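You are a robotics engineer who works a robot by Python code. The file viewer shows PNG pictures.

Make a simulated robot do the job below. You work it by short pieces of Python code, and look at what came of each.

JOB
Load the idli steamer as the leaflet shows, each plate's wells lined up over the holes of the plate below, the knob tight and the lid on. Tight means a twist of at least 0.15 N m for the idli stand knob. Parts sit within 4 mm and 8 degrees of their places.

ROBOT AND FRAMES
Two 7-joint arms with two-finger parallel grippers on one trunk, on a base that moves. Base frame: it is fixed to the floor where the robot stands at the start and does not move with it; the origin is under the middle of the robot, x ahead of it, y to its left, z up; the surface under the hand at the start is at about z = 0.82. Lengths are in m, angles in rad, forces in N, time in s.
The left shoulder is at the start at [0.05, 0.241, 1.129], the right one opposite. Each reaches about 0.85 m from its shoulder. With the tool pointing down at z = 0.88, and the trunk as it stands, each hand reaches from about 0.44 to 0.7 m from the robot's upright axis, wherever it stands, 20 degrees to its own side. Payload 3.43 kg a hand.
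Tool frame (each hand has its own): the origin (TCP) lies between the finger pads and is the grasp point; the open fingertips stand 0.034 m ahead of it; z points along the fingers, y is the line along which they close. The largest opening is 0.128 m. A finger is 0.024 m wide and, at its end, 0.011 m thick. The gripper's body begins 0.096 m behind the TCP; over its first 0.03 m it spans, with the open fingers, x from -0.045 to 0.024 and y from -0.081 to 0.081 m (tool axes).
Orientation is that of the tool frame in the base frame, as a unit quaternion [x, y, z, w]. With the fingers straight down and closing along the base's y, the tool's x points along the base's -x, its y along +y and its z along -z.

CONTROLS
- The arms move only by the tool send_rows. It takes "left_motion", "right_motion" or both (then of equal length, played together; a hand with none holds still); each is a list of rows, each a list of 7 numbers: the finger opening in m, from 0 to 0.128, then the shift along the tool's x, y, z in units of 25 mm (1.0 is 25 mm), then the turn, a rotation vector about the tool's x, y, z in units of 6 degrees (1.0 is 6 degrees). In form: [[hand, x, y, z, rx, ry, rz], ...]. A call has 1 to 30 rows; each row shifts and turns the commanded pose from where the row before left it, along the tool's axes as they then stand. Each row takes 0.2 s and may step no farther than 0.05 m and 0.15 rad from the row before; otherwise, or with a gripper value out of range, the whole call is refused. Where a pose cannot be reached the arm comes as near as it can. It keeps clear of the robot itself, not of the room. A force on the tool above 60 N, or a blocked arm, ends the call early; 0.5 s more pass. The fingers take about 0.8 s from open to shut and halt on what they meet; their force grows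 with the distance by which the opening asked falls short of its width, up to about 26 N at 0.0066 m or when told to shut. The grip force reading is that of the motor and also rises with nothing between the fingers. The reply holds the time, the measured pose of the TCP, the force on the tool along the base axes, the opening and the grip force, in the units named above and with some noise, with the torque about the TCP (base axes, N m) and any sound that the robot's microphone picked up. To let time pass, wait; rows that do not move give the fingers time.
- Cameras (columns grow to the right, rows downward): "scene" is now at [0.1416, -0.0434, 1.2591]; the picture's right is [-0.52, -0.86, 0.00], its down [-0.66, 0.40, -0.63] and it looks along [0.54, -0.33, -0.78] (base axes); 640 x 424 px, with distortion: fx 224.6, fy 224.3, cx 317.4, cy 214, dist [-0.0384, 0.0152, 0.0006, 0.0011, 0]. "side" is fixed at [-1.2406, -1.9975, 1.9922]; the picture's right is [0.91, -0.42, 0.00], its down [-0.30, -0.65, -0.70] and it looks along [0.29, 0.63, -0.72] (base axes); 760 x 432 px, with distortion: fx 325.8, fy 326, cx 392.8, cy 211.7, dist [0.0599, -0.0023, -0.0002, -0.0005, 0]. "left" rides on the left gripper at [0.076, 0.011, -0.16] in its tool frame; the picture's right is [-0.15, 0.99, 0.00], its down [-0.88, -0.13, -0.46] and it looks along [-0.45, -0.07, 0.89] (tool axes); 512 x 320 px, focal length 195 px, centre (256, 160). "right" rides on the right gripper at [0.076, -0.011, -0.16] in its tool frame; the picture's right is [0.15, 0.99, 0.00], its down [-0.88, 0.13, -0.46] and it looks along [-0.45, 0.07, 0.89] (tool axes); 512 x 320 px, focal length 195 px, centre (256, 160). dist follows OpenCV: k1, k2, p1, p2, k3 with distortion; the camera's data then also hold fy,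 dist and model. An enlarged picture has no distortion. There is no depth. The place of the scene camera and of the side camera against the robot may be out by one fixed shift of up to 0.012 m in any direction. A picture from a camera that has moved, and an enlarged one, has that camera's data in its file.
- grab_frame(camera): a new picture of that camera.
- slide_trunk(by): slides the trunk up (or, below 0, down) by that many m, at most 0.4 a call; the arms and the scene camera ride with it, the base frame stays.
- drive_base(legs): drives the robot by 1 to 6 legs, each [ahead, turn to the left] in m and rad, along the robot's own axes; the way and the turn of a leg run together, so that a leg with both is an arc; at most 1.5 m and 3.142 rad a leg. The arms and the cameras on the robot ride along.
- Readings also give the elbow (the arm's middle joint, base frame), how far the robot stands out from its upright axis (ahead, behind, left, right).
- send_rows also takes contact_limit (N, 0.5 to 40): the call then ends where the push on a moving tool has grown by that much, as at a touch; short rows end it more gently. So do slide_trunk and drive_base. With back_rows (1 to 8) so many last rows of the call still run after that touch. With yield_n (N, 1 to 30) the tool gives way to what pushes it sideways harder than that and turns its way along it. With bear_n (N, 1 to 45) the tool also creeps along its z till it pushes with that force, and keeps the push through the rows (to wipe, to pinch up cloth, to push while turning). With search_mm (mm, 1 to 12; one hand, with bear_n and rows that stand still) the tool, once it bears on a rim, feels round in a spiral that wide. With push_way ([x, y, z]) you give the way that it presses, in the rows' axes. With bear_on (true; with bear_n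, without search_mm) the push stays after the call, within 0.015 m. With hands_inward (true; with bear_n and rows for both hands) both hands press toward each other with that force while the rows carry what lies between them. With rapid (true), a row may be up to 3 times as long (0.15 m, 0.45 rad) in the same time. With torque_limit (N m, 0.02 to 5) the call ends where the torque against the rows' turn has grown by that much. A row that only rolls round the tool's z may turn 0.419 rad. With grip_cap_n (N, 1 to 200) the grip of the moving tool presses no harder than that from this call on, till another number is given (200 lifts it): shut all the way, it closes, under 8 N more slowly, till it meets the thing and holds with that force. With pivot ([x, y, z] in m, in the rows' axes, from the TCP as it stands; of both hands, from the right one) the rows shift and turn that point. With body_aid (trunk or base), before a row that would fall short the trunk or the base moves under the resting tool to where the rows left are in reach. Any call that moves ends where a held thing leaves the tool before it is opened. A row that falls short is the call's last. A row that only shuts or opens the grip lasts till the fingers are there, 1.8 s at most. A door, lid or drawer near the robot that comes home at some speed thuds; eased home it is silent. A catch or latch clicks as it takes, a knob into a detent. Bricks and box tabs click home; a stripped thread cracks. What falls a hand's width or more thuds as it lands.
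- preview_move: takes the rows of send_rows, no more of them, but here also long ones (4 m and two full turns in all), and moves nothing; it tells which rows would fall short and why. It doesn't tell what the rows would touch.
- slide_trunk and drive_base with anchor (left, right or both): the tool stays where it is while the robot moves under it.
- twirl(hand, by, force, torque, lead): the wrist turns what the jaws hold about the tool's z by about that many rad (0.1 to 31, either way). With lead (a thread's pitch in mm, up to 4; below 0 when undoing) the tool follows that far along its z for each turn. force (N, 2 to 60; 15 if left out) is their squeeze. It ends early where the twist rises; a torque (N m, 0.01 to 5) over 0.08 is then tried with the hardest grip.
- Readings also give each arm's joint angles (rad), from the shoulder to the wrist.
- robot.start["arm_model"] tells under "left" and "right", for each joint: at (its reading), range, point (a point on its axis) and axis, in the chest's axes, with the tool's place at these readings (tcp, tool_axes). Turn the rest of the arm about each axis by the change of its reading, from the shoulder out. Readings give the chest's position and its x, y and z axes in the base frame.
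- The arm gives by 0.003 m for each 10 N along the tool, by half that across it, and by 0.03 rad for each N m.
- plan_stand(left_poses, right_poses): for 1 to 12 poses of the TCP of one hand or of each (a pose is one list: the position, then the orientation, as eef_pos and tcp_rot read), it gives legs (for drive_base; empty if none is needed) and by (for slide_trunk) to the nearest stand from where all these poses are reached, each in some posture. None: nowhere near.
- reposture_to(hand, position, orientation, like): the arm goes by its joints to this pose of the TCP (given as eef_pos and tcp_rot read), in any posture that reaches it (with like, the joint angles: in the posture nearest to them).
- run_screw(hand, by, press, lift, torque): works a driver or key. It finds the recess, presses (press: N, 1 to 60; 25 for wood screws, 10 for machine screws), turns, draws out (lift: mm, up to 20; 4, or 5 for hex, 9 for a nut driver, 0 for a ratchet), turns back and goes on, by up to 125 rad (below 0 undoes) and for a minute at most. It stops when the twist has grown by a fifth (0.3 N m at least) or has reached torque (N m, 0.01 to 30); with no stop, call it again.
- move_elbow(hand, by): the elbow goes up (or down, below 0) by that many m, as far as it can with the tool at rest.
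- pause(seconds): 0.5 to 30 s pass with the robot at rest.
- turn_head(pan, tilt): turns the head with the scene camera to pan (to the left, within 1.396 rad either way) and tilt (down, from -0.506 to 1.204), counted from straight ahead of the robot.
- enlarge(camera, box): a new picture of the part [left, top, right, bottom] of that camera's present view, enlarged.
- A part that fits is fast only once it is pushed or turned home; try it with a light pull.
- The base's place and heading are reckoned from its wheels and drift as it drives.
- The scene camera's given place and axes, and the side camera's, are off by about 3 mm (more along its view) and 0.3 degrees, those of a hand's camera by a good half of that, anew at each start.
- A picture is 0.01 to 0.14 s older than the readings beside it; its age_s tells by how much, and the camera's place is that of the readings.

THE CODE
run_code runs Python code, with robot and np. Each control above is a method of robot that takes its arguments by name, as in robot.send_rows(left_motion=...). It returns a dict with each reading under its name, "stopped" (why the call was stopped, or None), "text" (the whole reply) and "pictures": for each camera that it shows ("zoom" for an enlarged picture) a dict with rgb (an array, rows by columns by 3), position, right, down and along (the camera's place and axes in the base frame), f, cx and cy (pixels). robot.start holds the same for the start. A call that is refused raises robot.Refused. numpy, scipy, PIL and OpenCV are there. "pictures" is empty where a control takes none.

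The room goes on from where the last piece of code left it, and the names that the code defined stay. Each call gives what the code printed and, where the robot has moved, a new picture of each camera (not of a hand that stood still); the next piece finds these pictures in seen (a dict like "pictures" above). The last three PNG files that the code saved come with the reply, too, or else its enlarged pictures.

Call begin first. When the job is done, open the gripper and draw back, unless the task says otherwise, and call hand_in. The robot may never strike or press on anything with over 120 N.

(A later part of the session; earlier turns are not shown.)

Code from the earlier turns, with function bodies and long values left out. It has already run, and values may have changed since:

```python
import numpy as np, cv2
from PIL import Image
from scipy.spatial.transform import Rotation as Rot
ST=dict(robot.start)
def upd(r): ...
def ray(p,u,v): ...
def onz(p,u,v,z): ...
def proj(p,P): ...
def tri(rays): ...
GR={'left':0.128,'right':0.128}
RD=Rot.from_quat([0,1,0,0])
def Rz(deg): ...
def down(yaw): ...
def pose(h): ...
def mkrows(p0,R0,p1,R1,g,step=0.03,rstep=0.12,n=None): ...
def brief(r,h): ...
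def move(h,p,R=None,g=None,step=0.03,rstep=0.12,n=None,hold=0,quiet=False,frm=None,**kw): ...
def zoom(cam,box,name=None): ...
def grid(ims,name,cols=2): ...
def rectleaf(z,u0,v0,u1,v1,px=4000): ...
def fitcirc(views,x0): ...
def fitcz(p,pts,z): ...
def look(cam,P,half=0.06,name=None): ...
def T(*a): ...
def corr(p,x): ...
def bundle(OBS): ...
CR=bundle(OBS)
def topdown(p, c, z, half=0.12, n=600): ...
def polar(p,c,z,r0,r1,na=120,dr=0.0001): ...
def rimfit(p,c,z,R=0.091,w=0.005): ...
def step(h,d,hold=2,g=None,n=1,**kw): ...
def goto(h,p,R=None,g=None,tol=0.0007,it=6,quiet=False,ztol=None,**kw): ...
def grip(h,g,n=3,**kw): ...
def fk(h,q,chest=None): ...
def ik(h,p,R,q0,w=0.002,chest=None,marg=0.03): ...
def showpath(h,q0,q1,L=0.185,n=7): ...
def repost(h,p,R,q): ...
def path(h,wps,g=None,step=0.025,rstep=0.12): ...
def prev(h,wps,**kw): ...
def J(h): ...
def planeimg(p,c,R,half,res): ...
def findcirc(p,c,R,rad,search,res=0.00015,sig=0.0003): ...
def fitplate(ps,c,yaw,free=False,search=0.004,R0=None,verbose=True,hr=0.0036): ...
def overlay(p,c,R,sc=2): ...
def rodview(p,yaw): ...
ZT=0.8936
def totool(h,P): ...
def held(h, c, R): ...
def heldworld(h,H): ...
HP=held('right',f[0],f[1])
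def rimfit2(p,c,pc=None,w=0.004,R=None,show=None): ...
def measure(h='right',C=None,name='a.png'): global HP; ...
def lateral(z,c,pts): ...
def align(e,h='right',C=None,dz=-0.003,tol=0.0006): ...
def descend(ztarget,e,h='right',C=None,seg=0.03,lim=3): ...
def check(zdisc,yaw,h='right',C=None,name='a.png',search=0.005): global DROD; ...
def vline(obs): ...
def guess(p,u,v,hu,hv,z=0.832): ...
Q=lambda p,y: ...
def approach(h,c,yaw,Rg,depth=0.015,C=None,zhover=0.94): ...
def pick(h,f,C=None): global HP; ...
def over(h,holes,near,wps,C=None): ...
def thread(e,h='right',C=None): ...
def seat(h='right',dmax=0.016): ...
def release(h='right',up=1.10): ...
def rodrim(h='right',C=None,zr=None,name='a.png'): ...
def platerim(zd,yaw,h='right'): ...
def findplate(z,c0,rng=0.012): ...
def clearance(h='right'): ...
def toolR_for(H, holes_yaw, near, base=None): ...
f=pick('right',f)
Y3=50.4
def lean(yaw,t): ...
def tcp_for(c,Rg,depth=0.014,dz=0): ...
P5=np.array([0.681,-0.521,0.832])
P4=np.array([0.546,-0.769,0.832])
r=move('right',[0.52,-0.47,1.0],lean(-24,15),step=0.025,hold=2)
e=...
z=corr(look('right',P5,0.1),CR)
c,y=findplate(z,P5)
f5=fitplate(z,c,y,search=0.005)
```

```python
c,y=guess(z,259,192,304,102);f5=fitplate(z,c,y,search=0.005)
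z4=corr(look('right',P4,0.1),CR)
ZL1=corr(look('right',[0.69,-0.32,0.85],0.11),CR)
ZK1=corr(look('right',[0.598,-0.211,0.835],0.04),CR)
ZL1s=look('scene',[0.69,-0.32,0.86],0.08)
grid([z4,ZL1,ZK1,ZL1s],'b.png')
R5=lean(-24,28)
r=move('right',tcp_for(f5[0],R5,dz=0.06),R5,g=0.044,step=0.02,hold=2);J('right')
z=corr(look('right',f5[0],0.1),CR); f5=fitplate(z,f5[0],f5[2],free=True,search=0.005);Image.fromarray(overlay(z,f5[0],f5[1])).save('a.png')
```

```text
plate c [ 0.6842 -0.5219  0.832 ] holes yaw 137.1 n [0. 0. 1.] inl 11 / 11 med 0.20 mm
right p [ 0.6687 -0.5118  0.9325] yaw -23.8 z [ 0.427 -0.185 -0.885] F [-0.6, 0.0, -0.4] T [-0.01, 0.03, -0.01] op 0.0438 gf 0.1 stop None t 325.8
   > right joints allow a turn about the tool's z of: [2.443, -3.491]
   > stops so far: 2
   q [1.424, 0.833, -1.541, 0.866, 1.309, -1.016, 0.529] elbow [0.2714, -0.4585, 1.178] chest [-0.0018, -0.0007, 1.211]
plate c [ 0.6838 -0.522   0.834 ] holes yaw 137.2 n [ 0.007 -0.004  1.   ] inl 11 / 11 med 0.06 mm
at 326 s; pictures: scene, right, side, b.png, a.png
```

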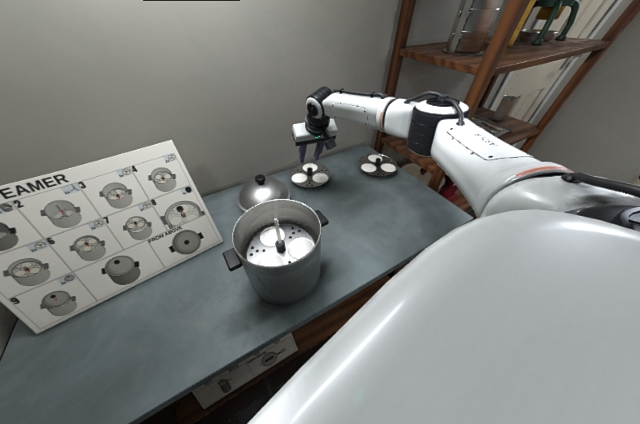

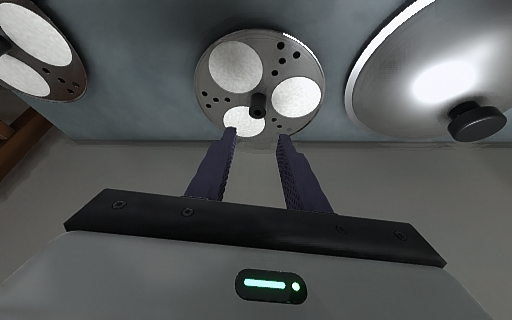

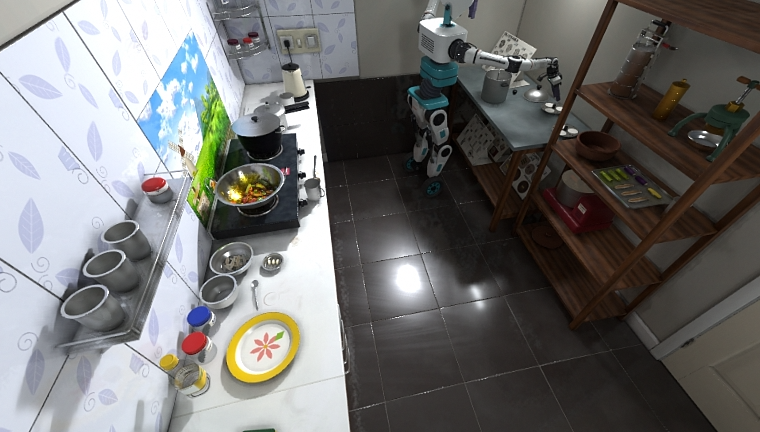

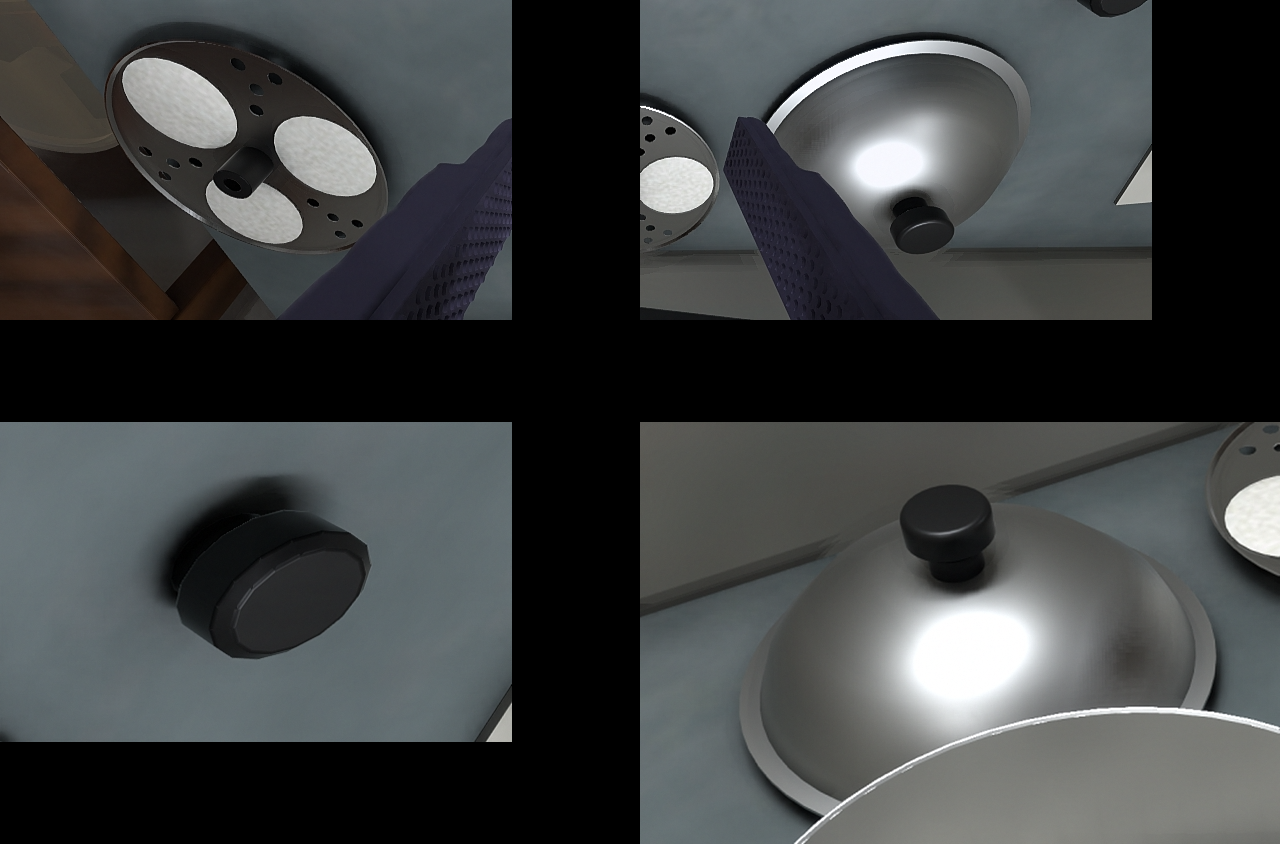

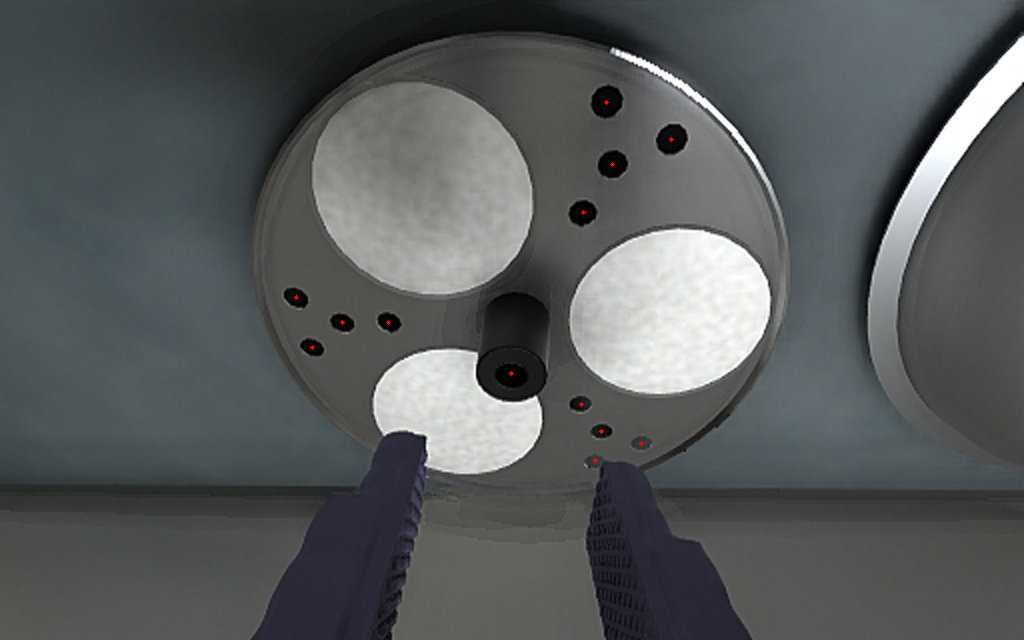

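```python
def leanpick(f,Rg):
    fw=Rg.apply([0,0,1]);fw[2]=0;fw/=np.linalg.norm(fw)
    r=goto('right',tcp_for(f[0]+0.003*fw,Rg),Rg,step=0.008,contact_limit=4,tol=0.001,ztol=0.0015,it=4);J('right')
    if r['stopped']: return None
    z=corr(look('right',f[0],0.1),CR); f=fitplate(z,f[0],f[2],free=True); print('in tool',totool('right',f[0]+[0,0,0.018]).round(4))
    if abs(totool('right',f[0])[1])>0.003: return None
    return pick('right',f)
f=leanpick(f5,R5)
```

```text
right p [ 0.6728 -0.5163  0.8758] yaw -24.0 z [ 0.429 -0.193 -0.882] F [0.7, -0.9, -0.4] T [-0.03, -0.01, 0.01] op 0.0438 gf 0.1 stop None t 330.2
   > right joints allow a turn about the tool's z of: [2.443, -3.491]
   > stops so far: 2
   elbow [0.2806, -0.4431, 1.1518] err [0.8 0.4 0.2]
   q [1.311, 0.766, -1.517, 0.731, 1.314, -0.901, 0.482] elbow [0.2806, -0.4431, 1.1518] chest [-0.0016, -0.0007, 1.211]
plate c [ 0.6848 -0.5209  0.8333] holes yaw 136.9 n [-0.007  0.001  1.   ] inl 7 / 7 med 0.05 mm
in tool [0.0002 0.0007 0.0277]
right p [ 0.6728 -0.5164  0.8758] yaw -24.0 z [ 0.429 -0.193 -0.882] F [-0.3, -0.1, 0.8] T [0.02, -0.01, 0.04] op 0.0276 gf 0.0 stop None t 331.2
   > right joints allow a turn about the tool's z of: [2.443, -3.491]
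   > stops so far: 2
right p [ 0.6728 -0.5162  0.8759] yaw -24.0 z [ 0.429 -0.193 -0.882] F [-0.4, -0.5, 0.2] T [-0.04, 0.0, -0.05] op 0.0204 gf 26.2 stop None t 332.4
   > right joints allow a turn about the tool's z of: [2.443, -3.491]
   > stops so far: 2
right p [ 0.6709 -0.5176  0.9059] yaw -24.0 z [ 0.429 -0.193 -0.882] F [-0.3, 0.7, -1.7] T [0.01, 0.02, 0.01] op 0.0204 gf 26.0 stop None t 334.5
   > right joints allow a turn about the tool's z of: [2.443, -3.491]
   > stops so far: 2
plate c [ 0.6822 -0.5222  0.8635] holes yaw 137.4 n [-0.006 -0.008  1.   ] inl 6 / 6 med 0.11 mm
in tool [0.0092 0.0004 0.0432] [-0.469 -0.011 -0.883]
at 335 s; pictures: scene, right, side, a.png
```

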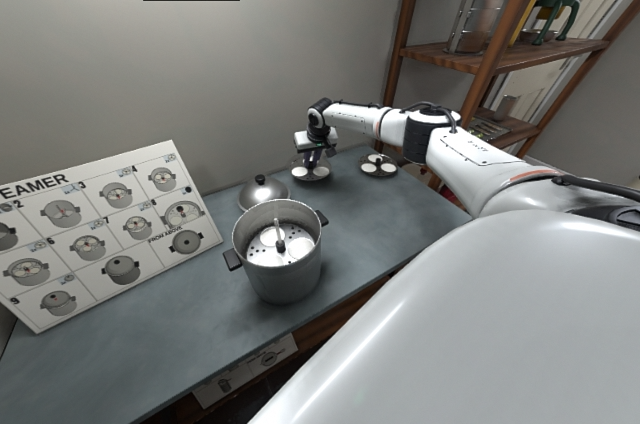

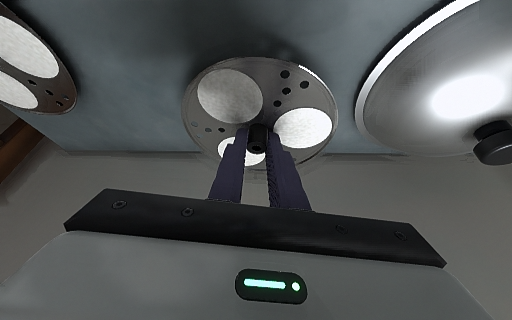

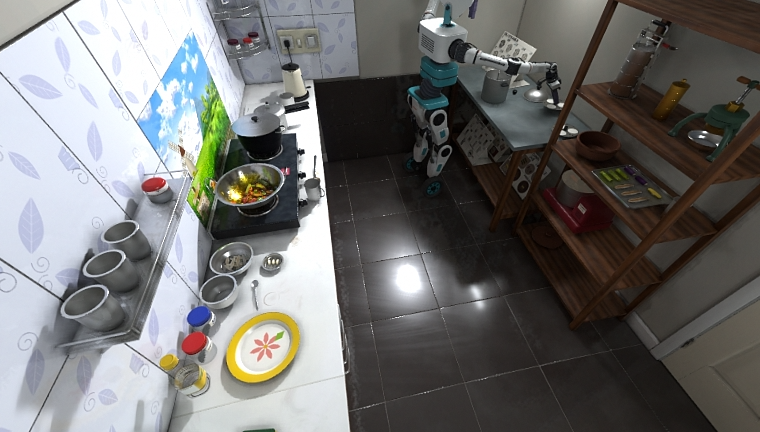

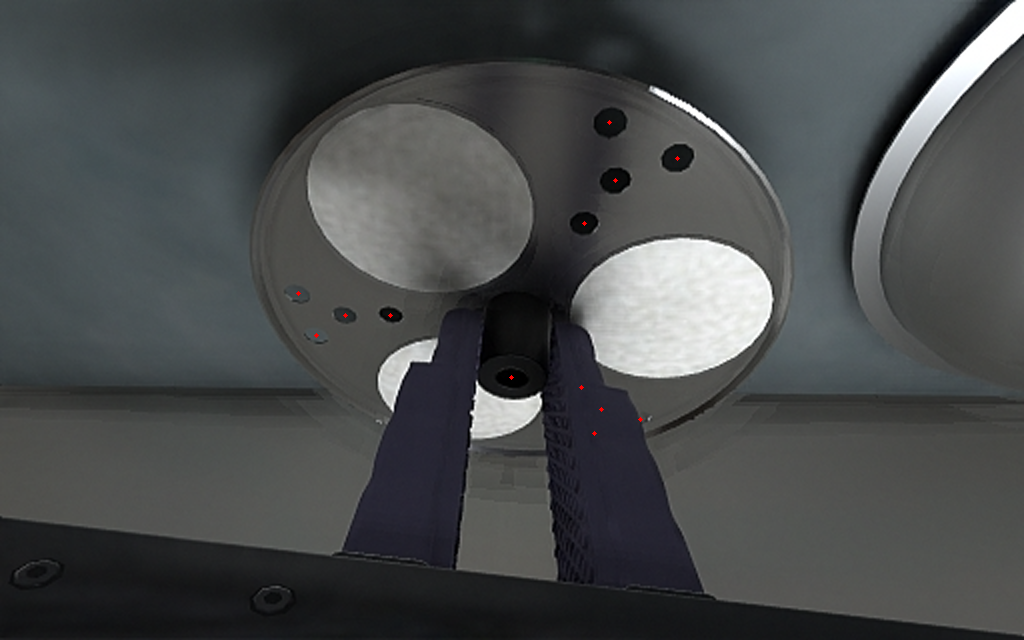

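```python
def stage(xy,Rg):
    tp=np.r_[xy,0.865]-Rg.apply(HP[0])
    r=move('right',tp,Rg,step=0.02,hold=1);J('right')
    if r['stopped']: return None
    r=move('right',tp-[0,0,0.024],Rg,step=0.006,hold=1,contact_limit=4)
    r=seat(dmax=0.014)
    c,R_=heldworld('right',HP); x=R_.apply([1,0,0]); print(c)
    if not r['stopped']: return None
    rows=[[g,0,0,0,0,0,0] for g in (0.016,0.022,0.022,0.044,0.044)]
    upd(robot.send_rows(right_motion=rows));GR['right']=0.044
    move('right',pose('right')[0]+[0,0,0.06],step=0.015,hold=1)
    return np.r_[c[:2],0.832],np.degrees(np.arctan2(x[1],x[0]))
s_=stage([0.51,-0.52],R5)
if s_ is not None:
    yg=(s_[1]-21.3+60)%120-60;print(yg)
    f=approach('right',s_[0],s_[1],down(yg),depth=0.017)
```

```text
right p [ 0.5018 -0.5167  0.9058] yaw -24.0 z [ 0.429 -0.193 -0.882] F [0.2, -0.3, -2.0] T [-0.03, 0.02, 0.02] op 0.0204 gf 25.3 stop None t 336.9
   > right joints allow a turn about the tool's z of: [2.094, -3.84]
   > stops so far: 2
   q [1.292, 1.401, -1.56, 1.709, 1.098, -0.977, 0.901] elbow [0.1188, -0.5435, 1.1888] chest [0.0004, -0.0003, 1.211]
right p [ 0.499  -0.5149  0.8847] yaw -24.0 z [ 0.427 -0.192 -0.883] F [0.0, 0.2, -2.2] T [0.06, 0.04, 0.0] op 0.0204 gf 26.3 stop None t 338.4
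   > right joints allow a turn about the tool's z of: [2.094, -4.014]
   > stops so far: 2
right p [ 0.4973 -0.514   0.8764] yaw -23.9 z [ 0.432 -0.191 -0.882] F [0.2, 1.2, 1.3] T [-0.02, -0.04, -0.04] op 0.0204 gf 26.1 stop stopped in row 11 (right hand): the force on the tool changed by as much as was asked; the commanded pose now lies on the row's line, as far along as the tool got t 341.0
   > right joints allow a turn about the tool's z of: [2.094, -4.014]
   > stops so far: 2
   > stopped in row 11 (right hand): the force on the tool changed by as much as was asked; the commanded pose now lies on the row's line, as far along as the tool got
[ 0.50868171 -0.51854971  0.83397379]
right p [ 0.5    -0.5139  0.9369] yaw -24.1 z [ 0.424 -0.183 -0.887] F [-0.4, 0.2, 0.2] T [0.03, -0.03, -0.03] op 0.044 gf 0.0 stop None t 344.0
   > right joints allow a turn about the tool's z of: [2.094, -3.84]
   > stops so far: 2
-3.7220181279227518
right p [ 0.5063 -0.5183  0.9375] yaw -3.4 z [-0.    -0.008 -1.   ] F [-0.2, -0.2, 0.1] T [0.02, -0.01, 0.0] op 0.044 gf 0.1 stop None t 345.6
   > right joints allow a turn about the tool's z of: [2.793, -2.967]
   > stops so far: 2
   q [1.414, 1.107, -1.447, 1.154, 1.508, -1.527, 0.105] elbow [0.2065, -0.5083, 1.1885] chest [0.0002, -0.0001, 1.211]
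plate c [ 0.5074 -0.5186  0.8312] holes yaw 137.3 n [0.001 0.008 1.   ] inl 12 / 12 med 0.06 mm
right p [ 0.5073 -0.5182  0.8765] yaw -4.1 z [ 0.004 -0.    -1.   ] F [1.2, -0.3, 0.1] T [-0.03, 0.0, 0.0] op 0.044 gf 0.1 stop None t 353.4
   > right joints allow a turn about the tool's z of: [2.793, -2.967]
   > stops so far: 2
   elbow [0.2104, -0.503, 1.169] err [-0.1  0.4 -0.1]
   q [1.3, 1.07, -1.482, 1.091, 1.524, -1.375, 0.091] elbow [0.2104, -0.503, 1.169] chest [-0.0004, -0.0003, 1.2133]
plate c [ 0.5068 -0.5193  0.833 ] holes yaw 137.4 n [ 0.004 -0.003  1.   ] inl 12 / 12 med 0.04 mm
in tool [ 0.0006 -0.0011  0.0435]
at 353 s; pictures: scene, right, side, a.png
```

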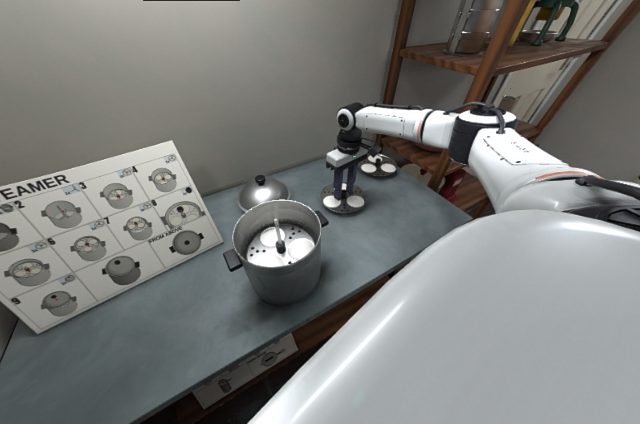

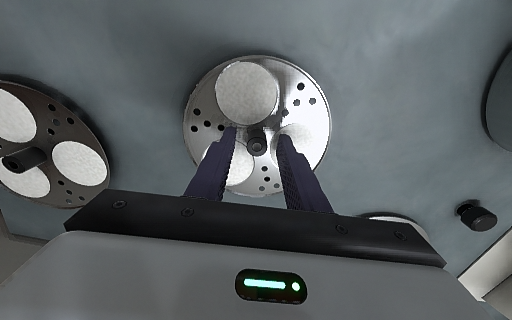

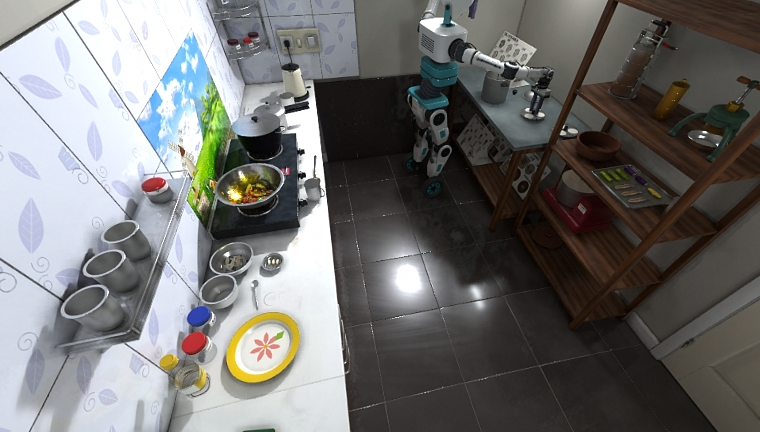

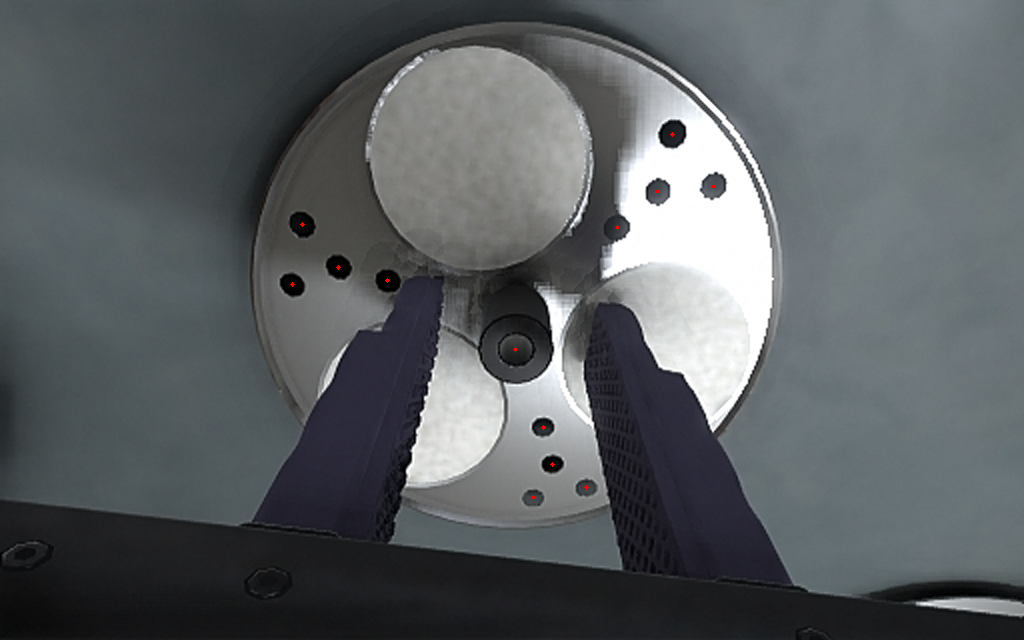

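```python
f=pick('right',f)
Y4=-9.5
e=over('right',Y4,-30,[([0.50,-0.50,1.0],down(-15)),([0.47,-0.42,1.11],down(-30))])
if e is not None: e=thread(e)
```

```text
right p [ 0.5067 -0.5163  0.8776] yaw -3.7 z [ 0.006 -0.    -1.   ] F [-0.5, 0.0, 0.5] T [-0.01, -0.01, 0.02] op 0.028 gf 0.0 stop None t 354.4
   > right joints allow a turn about the tool's z of: [2.793, -2.967]
   > stops so far: 2
right p [ 0.5061 -0.5177  0.8755] yaw -3.7 z [ 0.006 -0.    -1.   ] F [0.6, 0.6, 0.8] T [0.01, -0.03, 0.04] op 0.0204 gf 25.9 stop None t 355.8
   > right joints allow a turn about the tool's z of: [2.793, -2.967]
   > stops so far: 2
right p [ 0.5061 -0.5181  0.9058] yaw -3.7 z [ 0.006 -0.    -1.   ] F [0.2, -0.5, -1.9] T [0.02, 0.02, -0.01] op 0.0204 gf 26.1 stop None t 357.7
   > right joints allow a turn about the tool's z of: [2.793, -2.967]
   > stops so far: 2
plate c [ 0.5068 -0.5198  0.8627] holes yaw 137.4 n [ 0.008 -0.004  1.   ] inl 10 / 10 med 0.08 mm
in tool [-0.0006 -0.0017  0.0431] [-0.014 -0.003 -1.   ]
preview 16 every row is in reach
right p [ 0.5012 -0.5001  1.0015] yaw -15.1 z [-0.006 -0.001 -1.   ] F [-0.6, -0.2, -1.3] T [0.01, 0.0, -0.02] op 0.0204 gf 26.6 stop None t 359.2
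   > right joints allow a turn about the tool's z of: [2.618, -3.316]
   > stops so far: 2
   q [1.529, 1.115, -1.424, 1.222, 1.517, -1.674, 0.367] elbow [0.2008, -0.513, 1.2109] chest [-0.0002, 0.001, 1.2149]
right p [ 0.4704 -0.4225  1.1079] yaw -29.9 z [-0.002 -0.001 -1.   ] F [0.6, -1.3, -1.9] T [0.0, -0.01, 0.01] op 0.0204 gf 26.3 stop None t 361.2
   > right joints allow a turn about the tool's z of: [2.094, -3.84]
   > stops so far: 2
   q [1.751, 1.107, -1.388, 1.482, 1.621, -1.922, 0.911] elbow [0.2024, -0.51, 1.2393] chest [0.0004, -0.0007, 1.2091]
right p [ 0.4146 -0.1926  1.1039] yaw -30.9 z [ 0.003 -0.003 -1.   ] F [0.5, -0.2, -2.0] T [0.01, -0.05, 0.03] op 0.0204 gf 25.8 stop None t 364.6
   > right joints allow a turn about the tool's z of: [1.396, -4.712]
   > stops so far: 2
   q [1.801, 0.794, -1.426, 1.892, 1.826, -1.81, 1.679] elbow [0.2735, -0.452, 1.2646] chest [0.0005, -0.0004, 1.2086]
plate c [ 0.4145 -0.1951  1.0613] holes yaw 110.1 n [ 0.011 -0.001  1.   ] inl 5 / 5 med 0.00 mm
rim [ 0.4167 -0.2011] 17 24 bore [ 0.4144 -0.1951  1.0563] needed shift mm [ 0.02 -5.54] TCP [ 0.4146 -0.1926  1.1039]
right p [ 0.4167 -0.1976  1.0817] yaw -30.3 z [-0.001 -0.002 -1.   ] F [-1.3, 0.6, -1.7] T [0.0, 0.0, -0.01] op 0.0204 gf 25.6 stop None t 370.9
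   > right joints allow a turn about the tool's z of: [1.396, -4.712]
   > stops so far: 2
   elbow [0.2746, -0.4521, 1.2542] err [ 1.6 -1.5 -1.9]
plate c [ 0.4157 -0.1966  1.0383] holes yaw 110.5 n [0.01  0.004 1.   ] inl 6 / 6 med 0.03 mm
rim [ 0.4167 -0.199 ] 22 35 bore [ 0.4156 -0.1966  1.0333] needed shift mm [-1.25 -1.86] TCP [ 0.4167 -0.1976  1.0817]
plate c [ 0.4142 -0.1989  1.0394] holes yaw 110.5 n [0.014 0.007 1.   ] inl 6 / 6 med 0.02 mm
rim [ 0.4159 -0.2   ] 19 28 bore [ 0.4141 -0.1989  1.0344] needed shift mm [-0.55 -0.53] TCP [ 0.4146 -0.1966  1.083 ]
plate c [ 0.4146 -0.1999  1.0399] holes yaw 110.5 n [0.012 0.    1.   ] inl 6 / 6 med 0.08 mm
rim [ 0.4161 -0.2003] 22 33 bore [ 0.4145 -0.1999  1.0349] needed shift mm [-0.73  0.06] TCP [ 0.4145 -0.1978  1.0823]
plate c [ 0.4146 -0.1998  1.0396] holes yaw 110.5 n [0.011 0.004 1.   ] inl 5 / 5 med 0.03 mm
rim [ 0.4168 -0.2   ] 16 31 bore [ 0.4145 -0.1998  1.0346] needed shift mm [-0.05  0.34] TCP [ 0.4145 -0.1978  1.0823]
right p [ 0.414  -0.1983  1.0621] yaw -30.3 z [-0.001 -0.002 -1.   ] F [1.0, 1.0, -2.5] T [0.02, -0.03, 0.01] op 0.0204 gf 25.5 stop stopped in row 15 (right hand): the force on the tool changed by as much as was asked; the commanded pose now lies on the row's line, as far along as the tool got t 376.6
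   > right joints allow a turn about the tool's z of: [1.396, -4.538]
   > stops so far: 2
   > stopped in row 15 (right hand): the force on the tool changed by as much as was asked; the commanded pose now lies on the row's line, as far along as the tool got
plate c [ 0.4137 -0.1984  1.0192] holes yaw 110.7 n [ 0.01  -0.009  1.   ] inl 8 / 8 med 0.06 mm
rim [ 0.416  -0.1979] 63 81 bore [ 0.4136 -0.1983  1.0142] needed shift mm [0.12 0.93] TCP [ 0.414  -0.1982  1.0623]
at 377 s; pictures: scene, right, side, a.png
```

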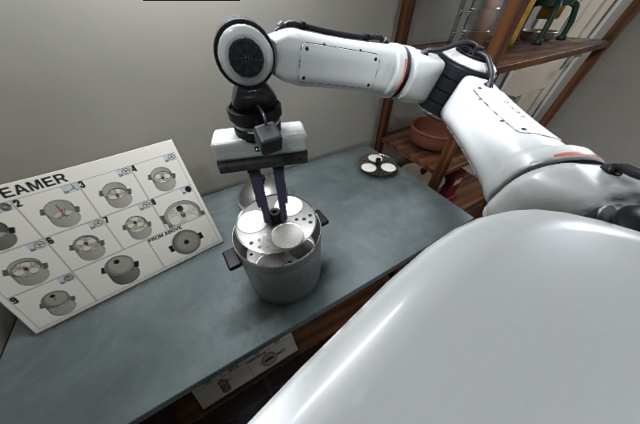

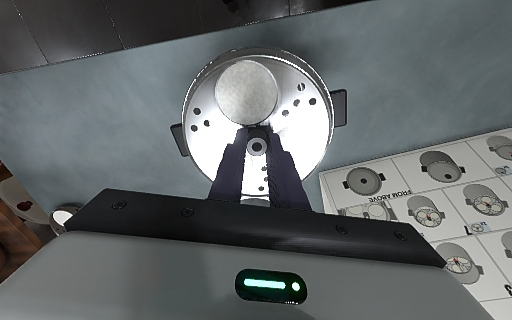

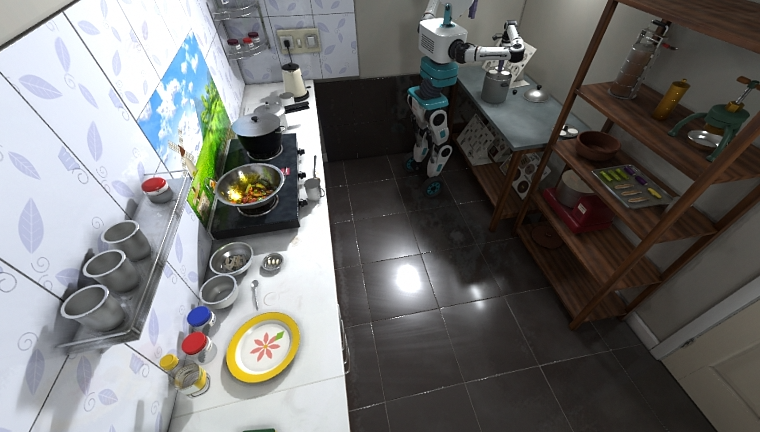

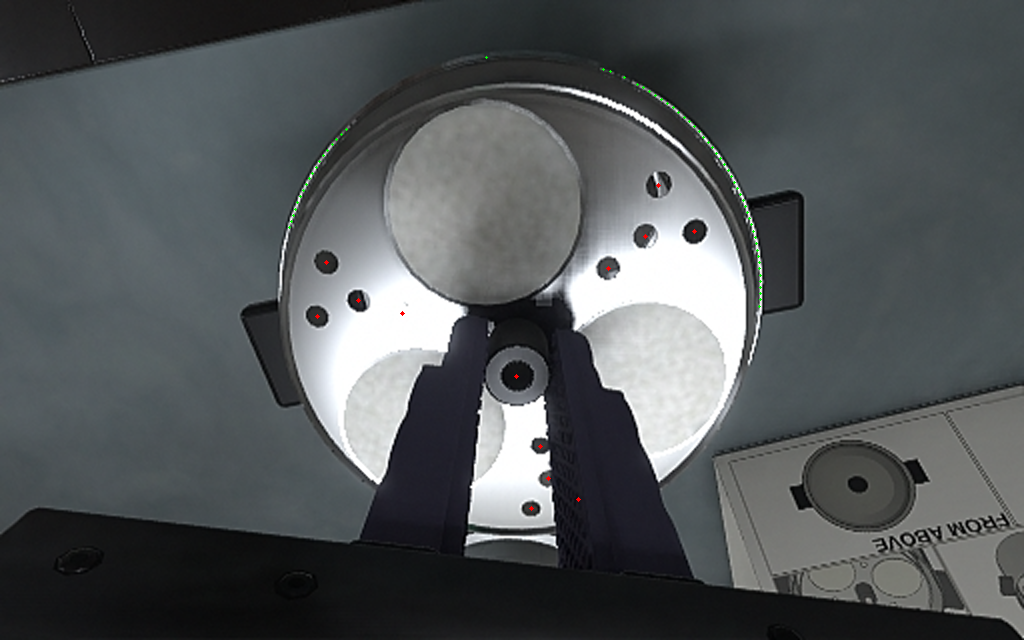

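```python
step('right',[0.0001,0.0008,0]); e=measure()
e,r=descend(0.951+0.043+0.008,e,seg=0.02)
if not r['stopped']:
    r=seat()
    if r['stopped']:
        zd=heldworld('right',HP)[0][2];print('disc z',zd)
        if abs(zd-0.952)<0.004:
            release(); d,X=rodrim(); DROD=d; platerim(0.951,Y4)
```

```text
plate c [ 0.4136 -0.1983  1.0194] holes yaw 110.7 n [ 0.005 -0.011  1.   ] inl 7 / 7 med 0.04 mm
rim [ 0.4161 -0.1978] 62 77 bore [ 0.4136 -0.1982  1.0144] needed shift mm [0.17 0.92] TCP [ 0.414  -0.1982  1.0624]
[0.4127, -0.1987, 1.0427] [-1.0, -2.1, -1.3] None
plate c [ 0.4147 -0.198   1.    ] holes yaw 110.6 n [ 0.013 -0.015  1.   ] inl 8 / 8 med 0.08 mm
rim [ 0.4169 -0.1991] 150 190 bore [ 0.4146 -0.1979  0.995 ] needed shift mm [-0.01 -0.68] TCP [ 0.4127 -0.1987  1.0427]
[0.4135, -0.1975, 1.0204] [0.6, 0.0, -2.8] None
plate c [ 0.415  -0.1994  0.9788] holes yaw 110.6 n [ 0.013 -0.017  1.   ] inl 9 / 9 med 0.04 mm
rim [ 0.4177 -0.1994] 135 186 bore [ 0.415  -0.1993  0.9738] needed shift mm [0.46 0.41] TCP [ 0.4135 -0.1975  1.0204]
[0.4143, -0.1974, 1.0026] [-0.1, 0.3, -2.0] None
plate c [ 0.4141 -0.1983  0.9595] holes yaw 110.6 n [ 0.012 -0.015  1.   ] inl 9 / 9 med 0.04 mm
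rim [ 0.4173 -0.1993] 160 174 bore [ 0.414  -0.1982  0.9545] needed shift mm [ 0.96 -0.59] TCP [ 0.4143 -0.1974  1.0026]
right p [ 0.4151 -0.1982  0.9942] yaw -30.4 z [-0.005  0.004 -1.   ] F [0.2, 0.5, -2.1] T [0.01, 0.02, -0.02] op 0.0204 gf 25.8 stop stopped in row 10 (right hand): the force on the tool changed by as much as was asked; the commanded pose now lies on the row's line, as far along as the tool got t 385.6
   > right joints allow a turn about the tool's z of: [1.222, -4.538]
   > stops so far: 2
   > stopped in row 10 (right hand): the force on the tool changed by as much as was asked; the commanded pose now lies on the row's line, as far along as the tool got
disc z 0.9511178151813995
right p [ 0.4153 -0.1982  0.9941] yaw -30.4 z [-0.002  0.001 -1.   ] F [-0.2, 0.2, -0.4] T [-0.02, 0.03, 0.05] op 0.0361 gf 0.0 stop None t 387.9
   > right joints allow a turn about the tool's z of: [1.222, -4.538]
   > stops so far: 2
right p [ 0.4145 -0.197   1.1003] yaw -30.4 z [-0.004  0.007 -1.   ] F [1.1, 0.9, -0.5] T [0.0, 0.01, -0.01] op 0.0361 gf 0.2 stop None t 389.9
   > right joints allow a turn about the tool's z of: [1.396, -4.712]
   > stops so far: 2
right p [ 0.4145 -0.197   1.0998] yaw -30.4 z [-0.005  0.005 -1.   ] F [0.2, -0.2, 0.4] T [-0.04, -0.02, -0.02] op 0.1097 gf 0.1 stop None t 391.3
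   > right joints allow a turn about the tool's z of: [1.396, -4.712]
   > stops so far: 2
rim [ 0.4158 -0.1992] 203 217 rod [ 0.4133 -0.1982  1.0255] rod-rim [-2.5  1. ] score 0.74 TCP [ 0.4145 -0.197   1.0998]
plate c [ 0.4139 -0.1976  0.9496] holes yaw -9.6 n [0.007 0.014 1.   ] inl 12 / 12 med 0.04 mm
  plate-rim [-1.9   1.52] 204 218 TCP [ 0.4145 -0.197   1.0998] [0.2, -0.2, 0.4]
at 391 s; pictures: scene, right, side, a.png
```

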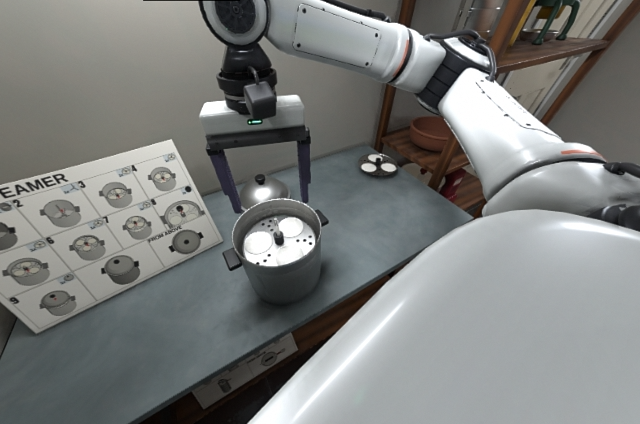

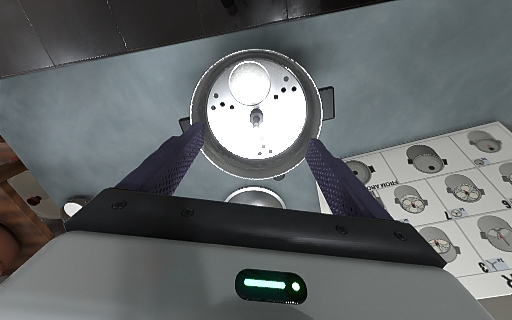

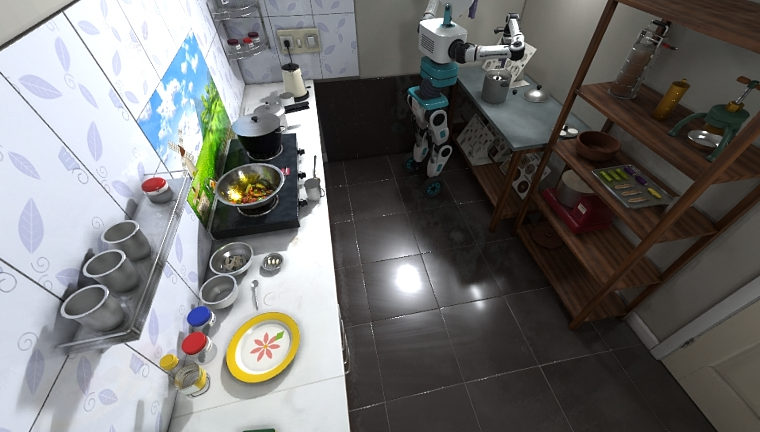

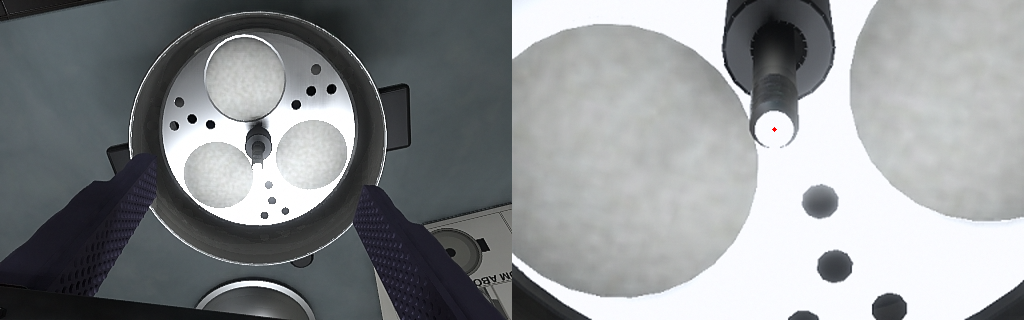

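```python
r=move('right',[0.4145,-0.198,1.10],down(10),g=0.035,hold=1)
r=goto('right',[0.4145,-0.198,1.019],down(10),step=0.01,contact_limit=4)
d,X=rodrim(); print(totool('right',X))
d0,f=platerim(0.950,Y4); bias=d0-DROD; print('plate vs rod',bias*1000)
if np.linalg.norm(totool('right',X)[:2])<0.003:
    grip('right',0.016,2);grip('right',0.0,4)
    step('right',[0,0,0.007],n=4,hold=3)
    d,f=platerim(0.953,Y4)
    for i in range(5):
        d=d-0.5*bias
        if np.linalg.norm(d)<0.0006: break
        step('right',[-0.7*d[0],-0.7*d[1],0],hold=3); d,f=platerim(0.953,f[2])
```

```text
right p [ 0.4154 -0.1984  1.0988] yaw 9.9 z [ 0.002 -0.002 -1.   ] F [0.0, 0.5, 0.5] T [0.02, -0.02, 0.03] op 0.0345 gf 0.0 stop None t 392.9
   > right joints allow a turn about the tool's z of: [2.094, -4.014]
   > stops so far: 2
right p [ 0.4151 -0.1977  1.0194] yaw 9.8 z [ 0.    -0.002 -1.   ] F [-0.7, 0.0, -0.6] T [0.0, 0.03, -0.02] op 0.0345 gf 0.0 stop None t 398.3
   > right joints allow a turn about the tool's z of: [2.094, -3.84]
   > stops so far: 2
   elbow [0.2686, -0.4595, 1.2228] err [0.6 0.3 0.4]
rim [ 0.4171 -0.1989] 157 175 rod [ 0.4142 -0.1981  1.0255] rod-rim [-2.9  0.8] score 0.76 TCP [ 0.4151 -0.1977  1.0194]
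[ 0.00093391 -0.00025769 -0.00609934]
plate c [ 0.4151 -0.1972  0.9502] holes yaw -9.6 n [ 0.004 -0.     1.   ] inl 10 / 10 med 0.09 mm
  plate-rim [-2.03  1.72] 157 175 TCP [ 0.4151 -0.1977  1.0194] [-0.7, 0.0, -0.6]
plate vs rod [0.46912389 0.72165088]
right p [ 0.4152 -0.1978  1.0194] yaw 10.1 z [-0.002  0.004 -1.   ] F [0.0, -0.4, 1.4] T [-0.02, -0.04, 0.01] op 0.0157 gf 0.0 stop None t 399.3
   > right joints allow a turn about the tool's z of: [2.094, -3.84]
   > stops so far: 2
right p [ 0.4145 -0.1968  1.0195] yaw 10.1 z [-0.002  0.004 -1.   ] F [-0.4, 2.6, -0.6] T [0.0, -0.04, -0.01] op 0.007 gf 26.2 stop None t 400.7
   > right joints allow a turn about the tool's z of: [2.094, -3.84]
   > stops so far: 2
plate c [ 0.4156 -0.1972  0.9598] holes yaw -9.3 n [-0.014  0.002  1.   ] inl 7 / 7 med 0.07 mm
  plate-rim [-1.78  1.76] 116 190 TCP [ 0.4167 -0.1972  1.0262] [-0.2, 0.1, -9.0]
plate c [ 0.4155 -0.1973  0.9589] holes yaw -9.3 n [ 0.02 -0.    1.  ] inl 7 / 7 med 0.08 mm
  plate-rim [-1.88  1.6 ] 108 193 TCP [ 0.4167 -0.1973  1.026 ] [-0.5, -0.1, -9.9]
plate c [ 0.4182 -0.2     0.9586] holes yaw -9.3 n [0.014 0.003 1.   ] inl 7 / 7 med 0.10 mm
  plate-rim [ 0.65 -0.59] 165 209 TCP [ 0.4182 -0.1996  1.0265] [-0.1, 0.2, -8.9]
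plate c [ 0.4181 -0.1998  0.9577] holes yaw -9.3 n [ 0.044 -0.003  0.999] inl 7 / 7 med 0.06 mm
  plate-rim [ 0.54 -0.6 ] 162 205 TCP [ 0.4181 -0.1995  1.0265] [0.5, -0.2, -9.1]
plate c [ 0.4186 -0.2001  0.9591] holes yaw -9.3 n [0.044 0.002 0.999] inl 7 / 7 med 0.07 mm
  plate-rim [ 0.32 -0.16] 129 205 TCP [ 0.416  -0.199   1.0279] [-0.4, 0.3, -8.6]
at 406 s; pictures: scene, right, side, a.png
```

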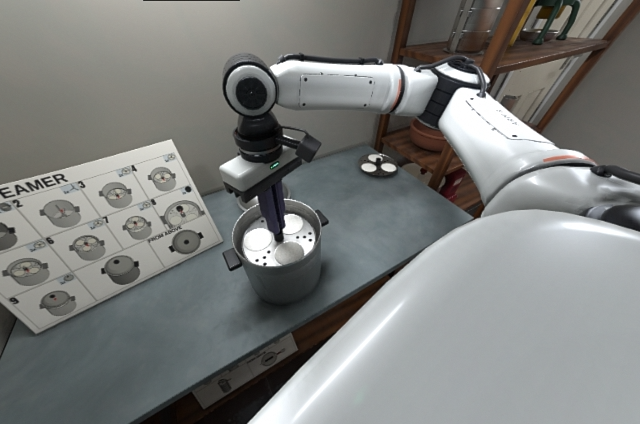

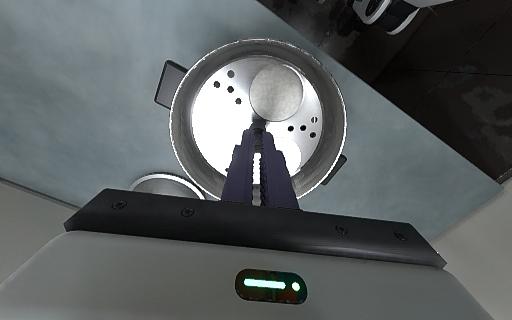

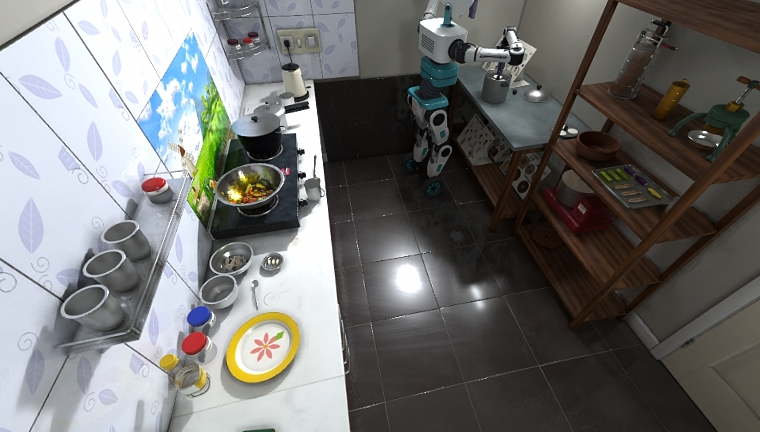

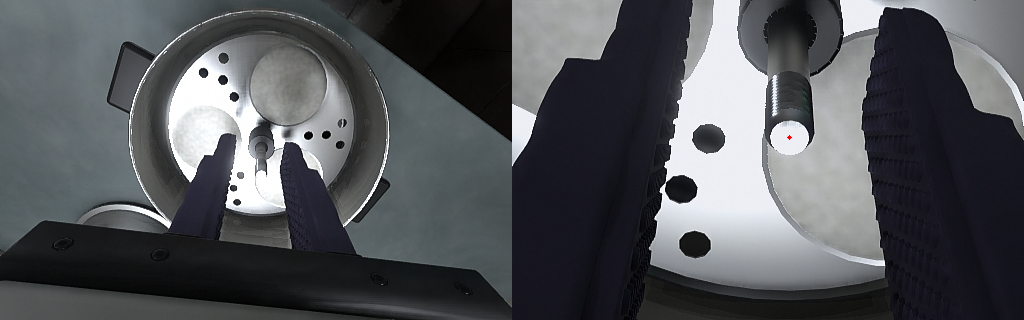

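```python
step('right',[0,0,-0.004],n=2); print(ST['right_eef_pos']); d,f=platerim(0.954,Y4)
d=d-0.5*bias
for i in range(10):
    step('right',[-0.6*d[0],-0.6*d[1],-0.0012] if i==0 else [0,0,-0.0012]); upd(robot.pause(seconds=0.5)); print(ST['right_eef_pos'],ST['right_ft_force'])
    if ST['right_ft_force'][2]>-2: break
grip('right',0.016,3);grip('right',0.04,2)
p=pose('right')[0]; r=move('right',[p[0],p[1],1.10],step=0.015,hold=1); grip('right',0.11,3)
DROD=np.zeros(2); d,X=rodrim(); DROD=d; platerim(0.950,Y4)
```

```text
[0.4175, -0.2001, 1.0227]
plate c [ 0.4179 -0.1987  0.9536] holes yaw -9.3 n [0.028 0.004 1.   ] inl 7 / 7 med 0.05 mm
  plate-rim [ 0.76 -0.16] 184 200 TCP [ 0.4175 -0.2001  1.0227] [0.8, 0.5, -10.1]
[0.4186, -0.1995, 1.0223] [0.1, 0.3, -9.4]
[0.4195, -0.1984, 1.0205] [-0.3, -0.8, -9.9]
[0.4167, -0.1999, 1.0184] [0.4, 1.0, -7.0]
[0.4173, -0.198, 1.0188] [1.0, -0.8, -5.8]
[0.4174, -0.198, 1.0188] [0.1, 1.6, -2.8]
[0.4174, -0.198, 1.0187] [-0.4, -0.9, 0.2]
right p [ 0.4168 -0.1976  1.0188] yaw 10.1 z [-0.     0.002 -1.   ] F [0.7, 0.3, -0.6] T [0.0, -0.02, -0.02] op 0.0163 gf 0.0 stop None t 416.0
   > right joints allow a turn about the tool's z of: [2.094, -3.84]
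   > stops so far: 2
right p [ 0.4171 -0.198   1.0187] yaw 10.0 z [-0.     0.002 -1.   ] F [-0.1, 0.7, 0.1] T [0.01, -0.05, 0.02] op 0.0401 gf 0.2 stop None t 417.0
   > right joints allow a turn about the tool's z of: [2.094, -3.84]
   > stops so far: 2
right p [ 0.4166 -0.1997  1.0969] yaw 10.0 z [-0.     0.002 -1.   ] F [0.6, 0.6, 0.9] T [0.0, 0.0, 0.03] op 0.0401 gf 0.0 stop None t 418.8
   > right joints allow a turn about the tool's z of: [2.094, -3.84]
   > stops so far: 2
right p [ 0.4166 -0.1996  1.0968] yaw 10.0 z [-0.     0.002 -1.   ] F [-0.4, 0.5, -0.7] T [-0.02, 0.02, -0.01] op 0.1099 gf 0.1 stop None t 420.3
   > right joints allow a turn about the tool's z of: [2.094, -3.84]
   > stops so far: 2
rim [ 0.4176 -0.198 ] 207 214 rod [ 0.4172 -0.198   1.0255] rod-rim [-0.4  0. ] score 0.86 TCP [ 0.4166 -0.1996  1.0968]
plate c [ 0.4177 -0.1976  0.9504] holes yaw -9.1 n [0.004 0.005 1.   ] inl 12 / 12 med 0.09 mm
  plate-rim [0.08 0.5 ] 207 214 TCP [ 0.4166 -0.1996  1.0968] [-0.4, 0.5, -0.7]
at 420 s; pictures: scene, right, side, a.png
```

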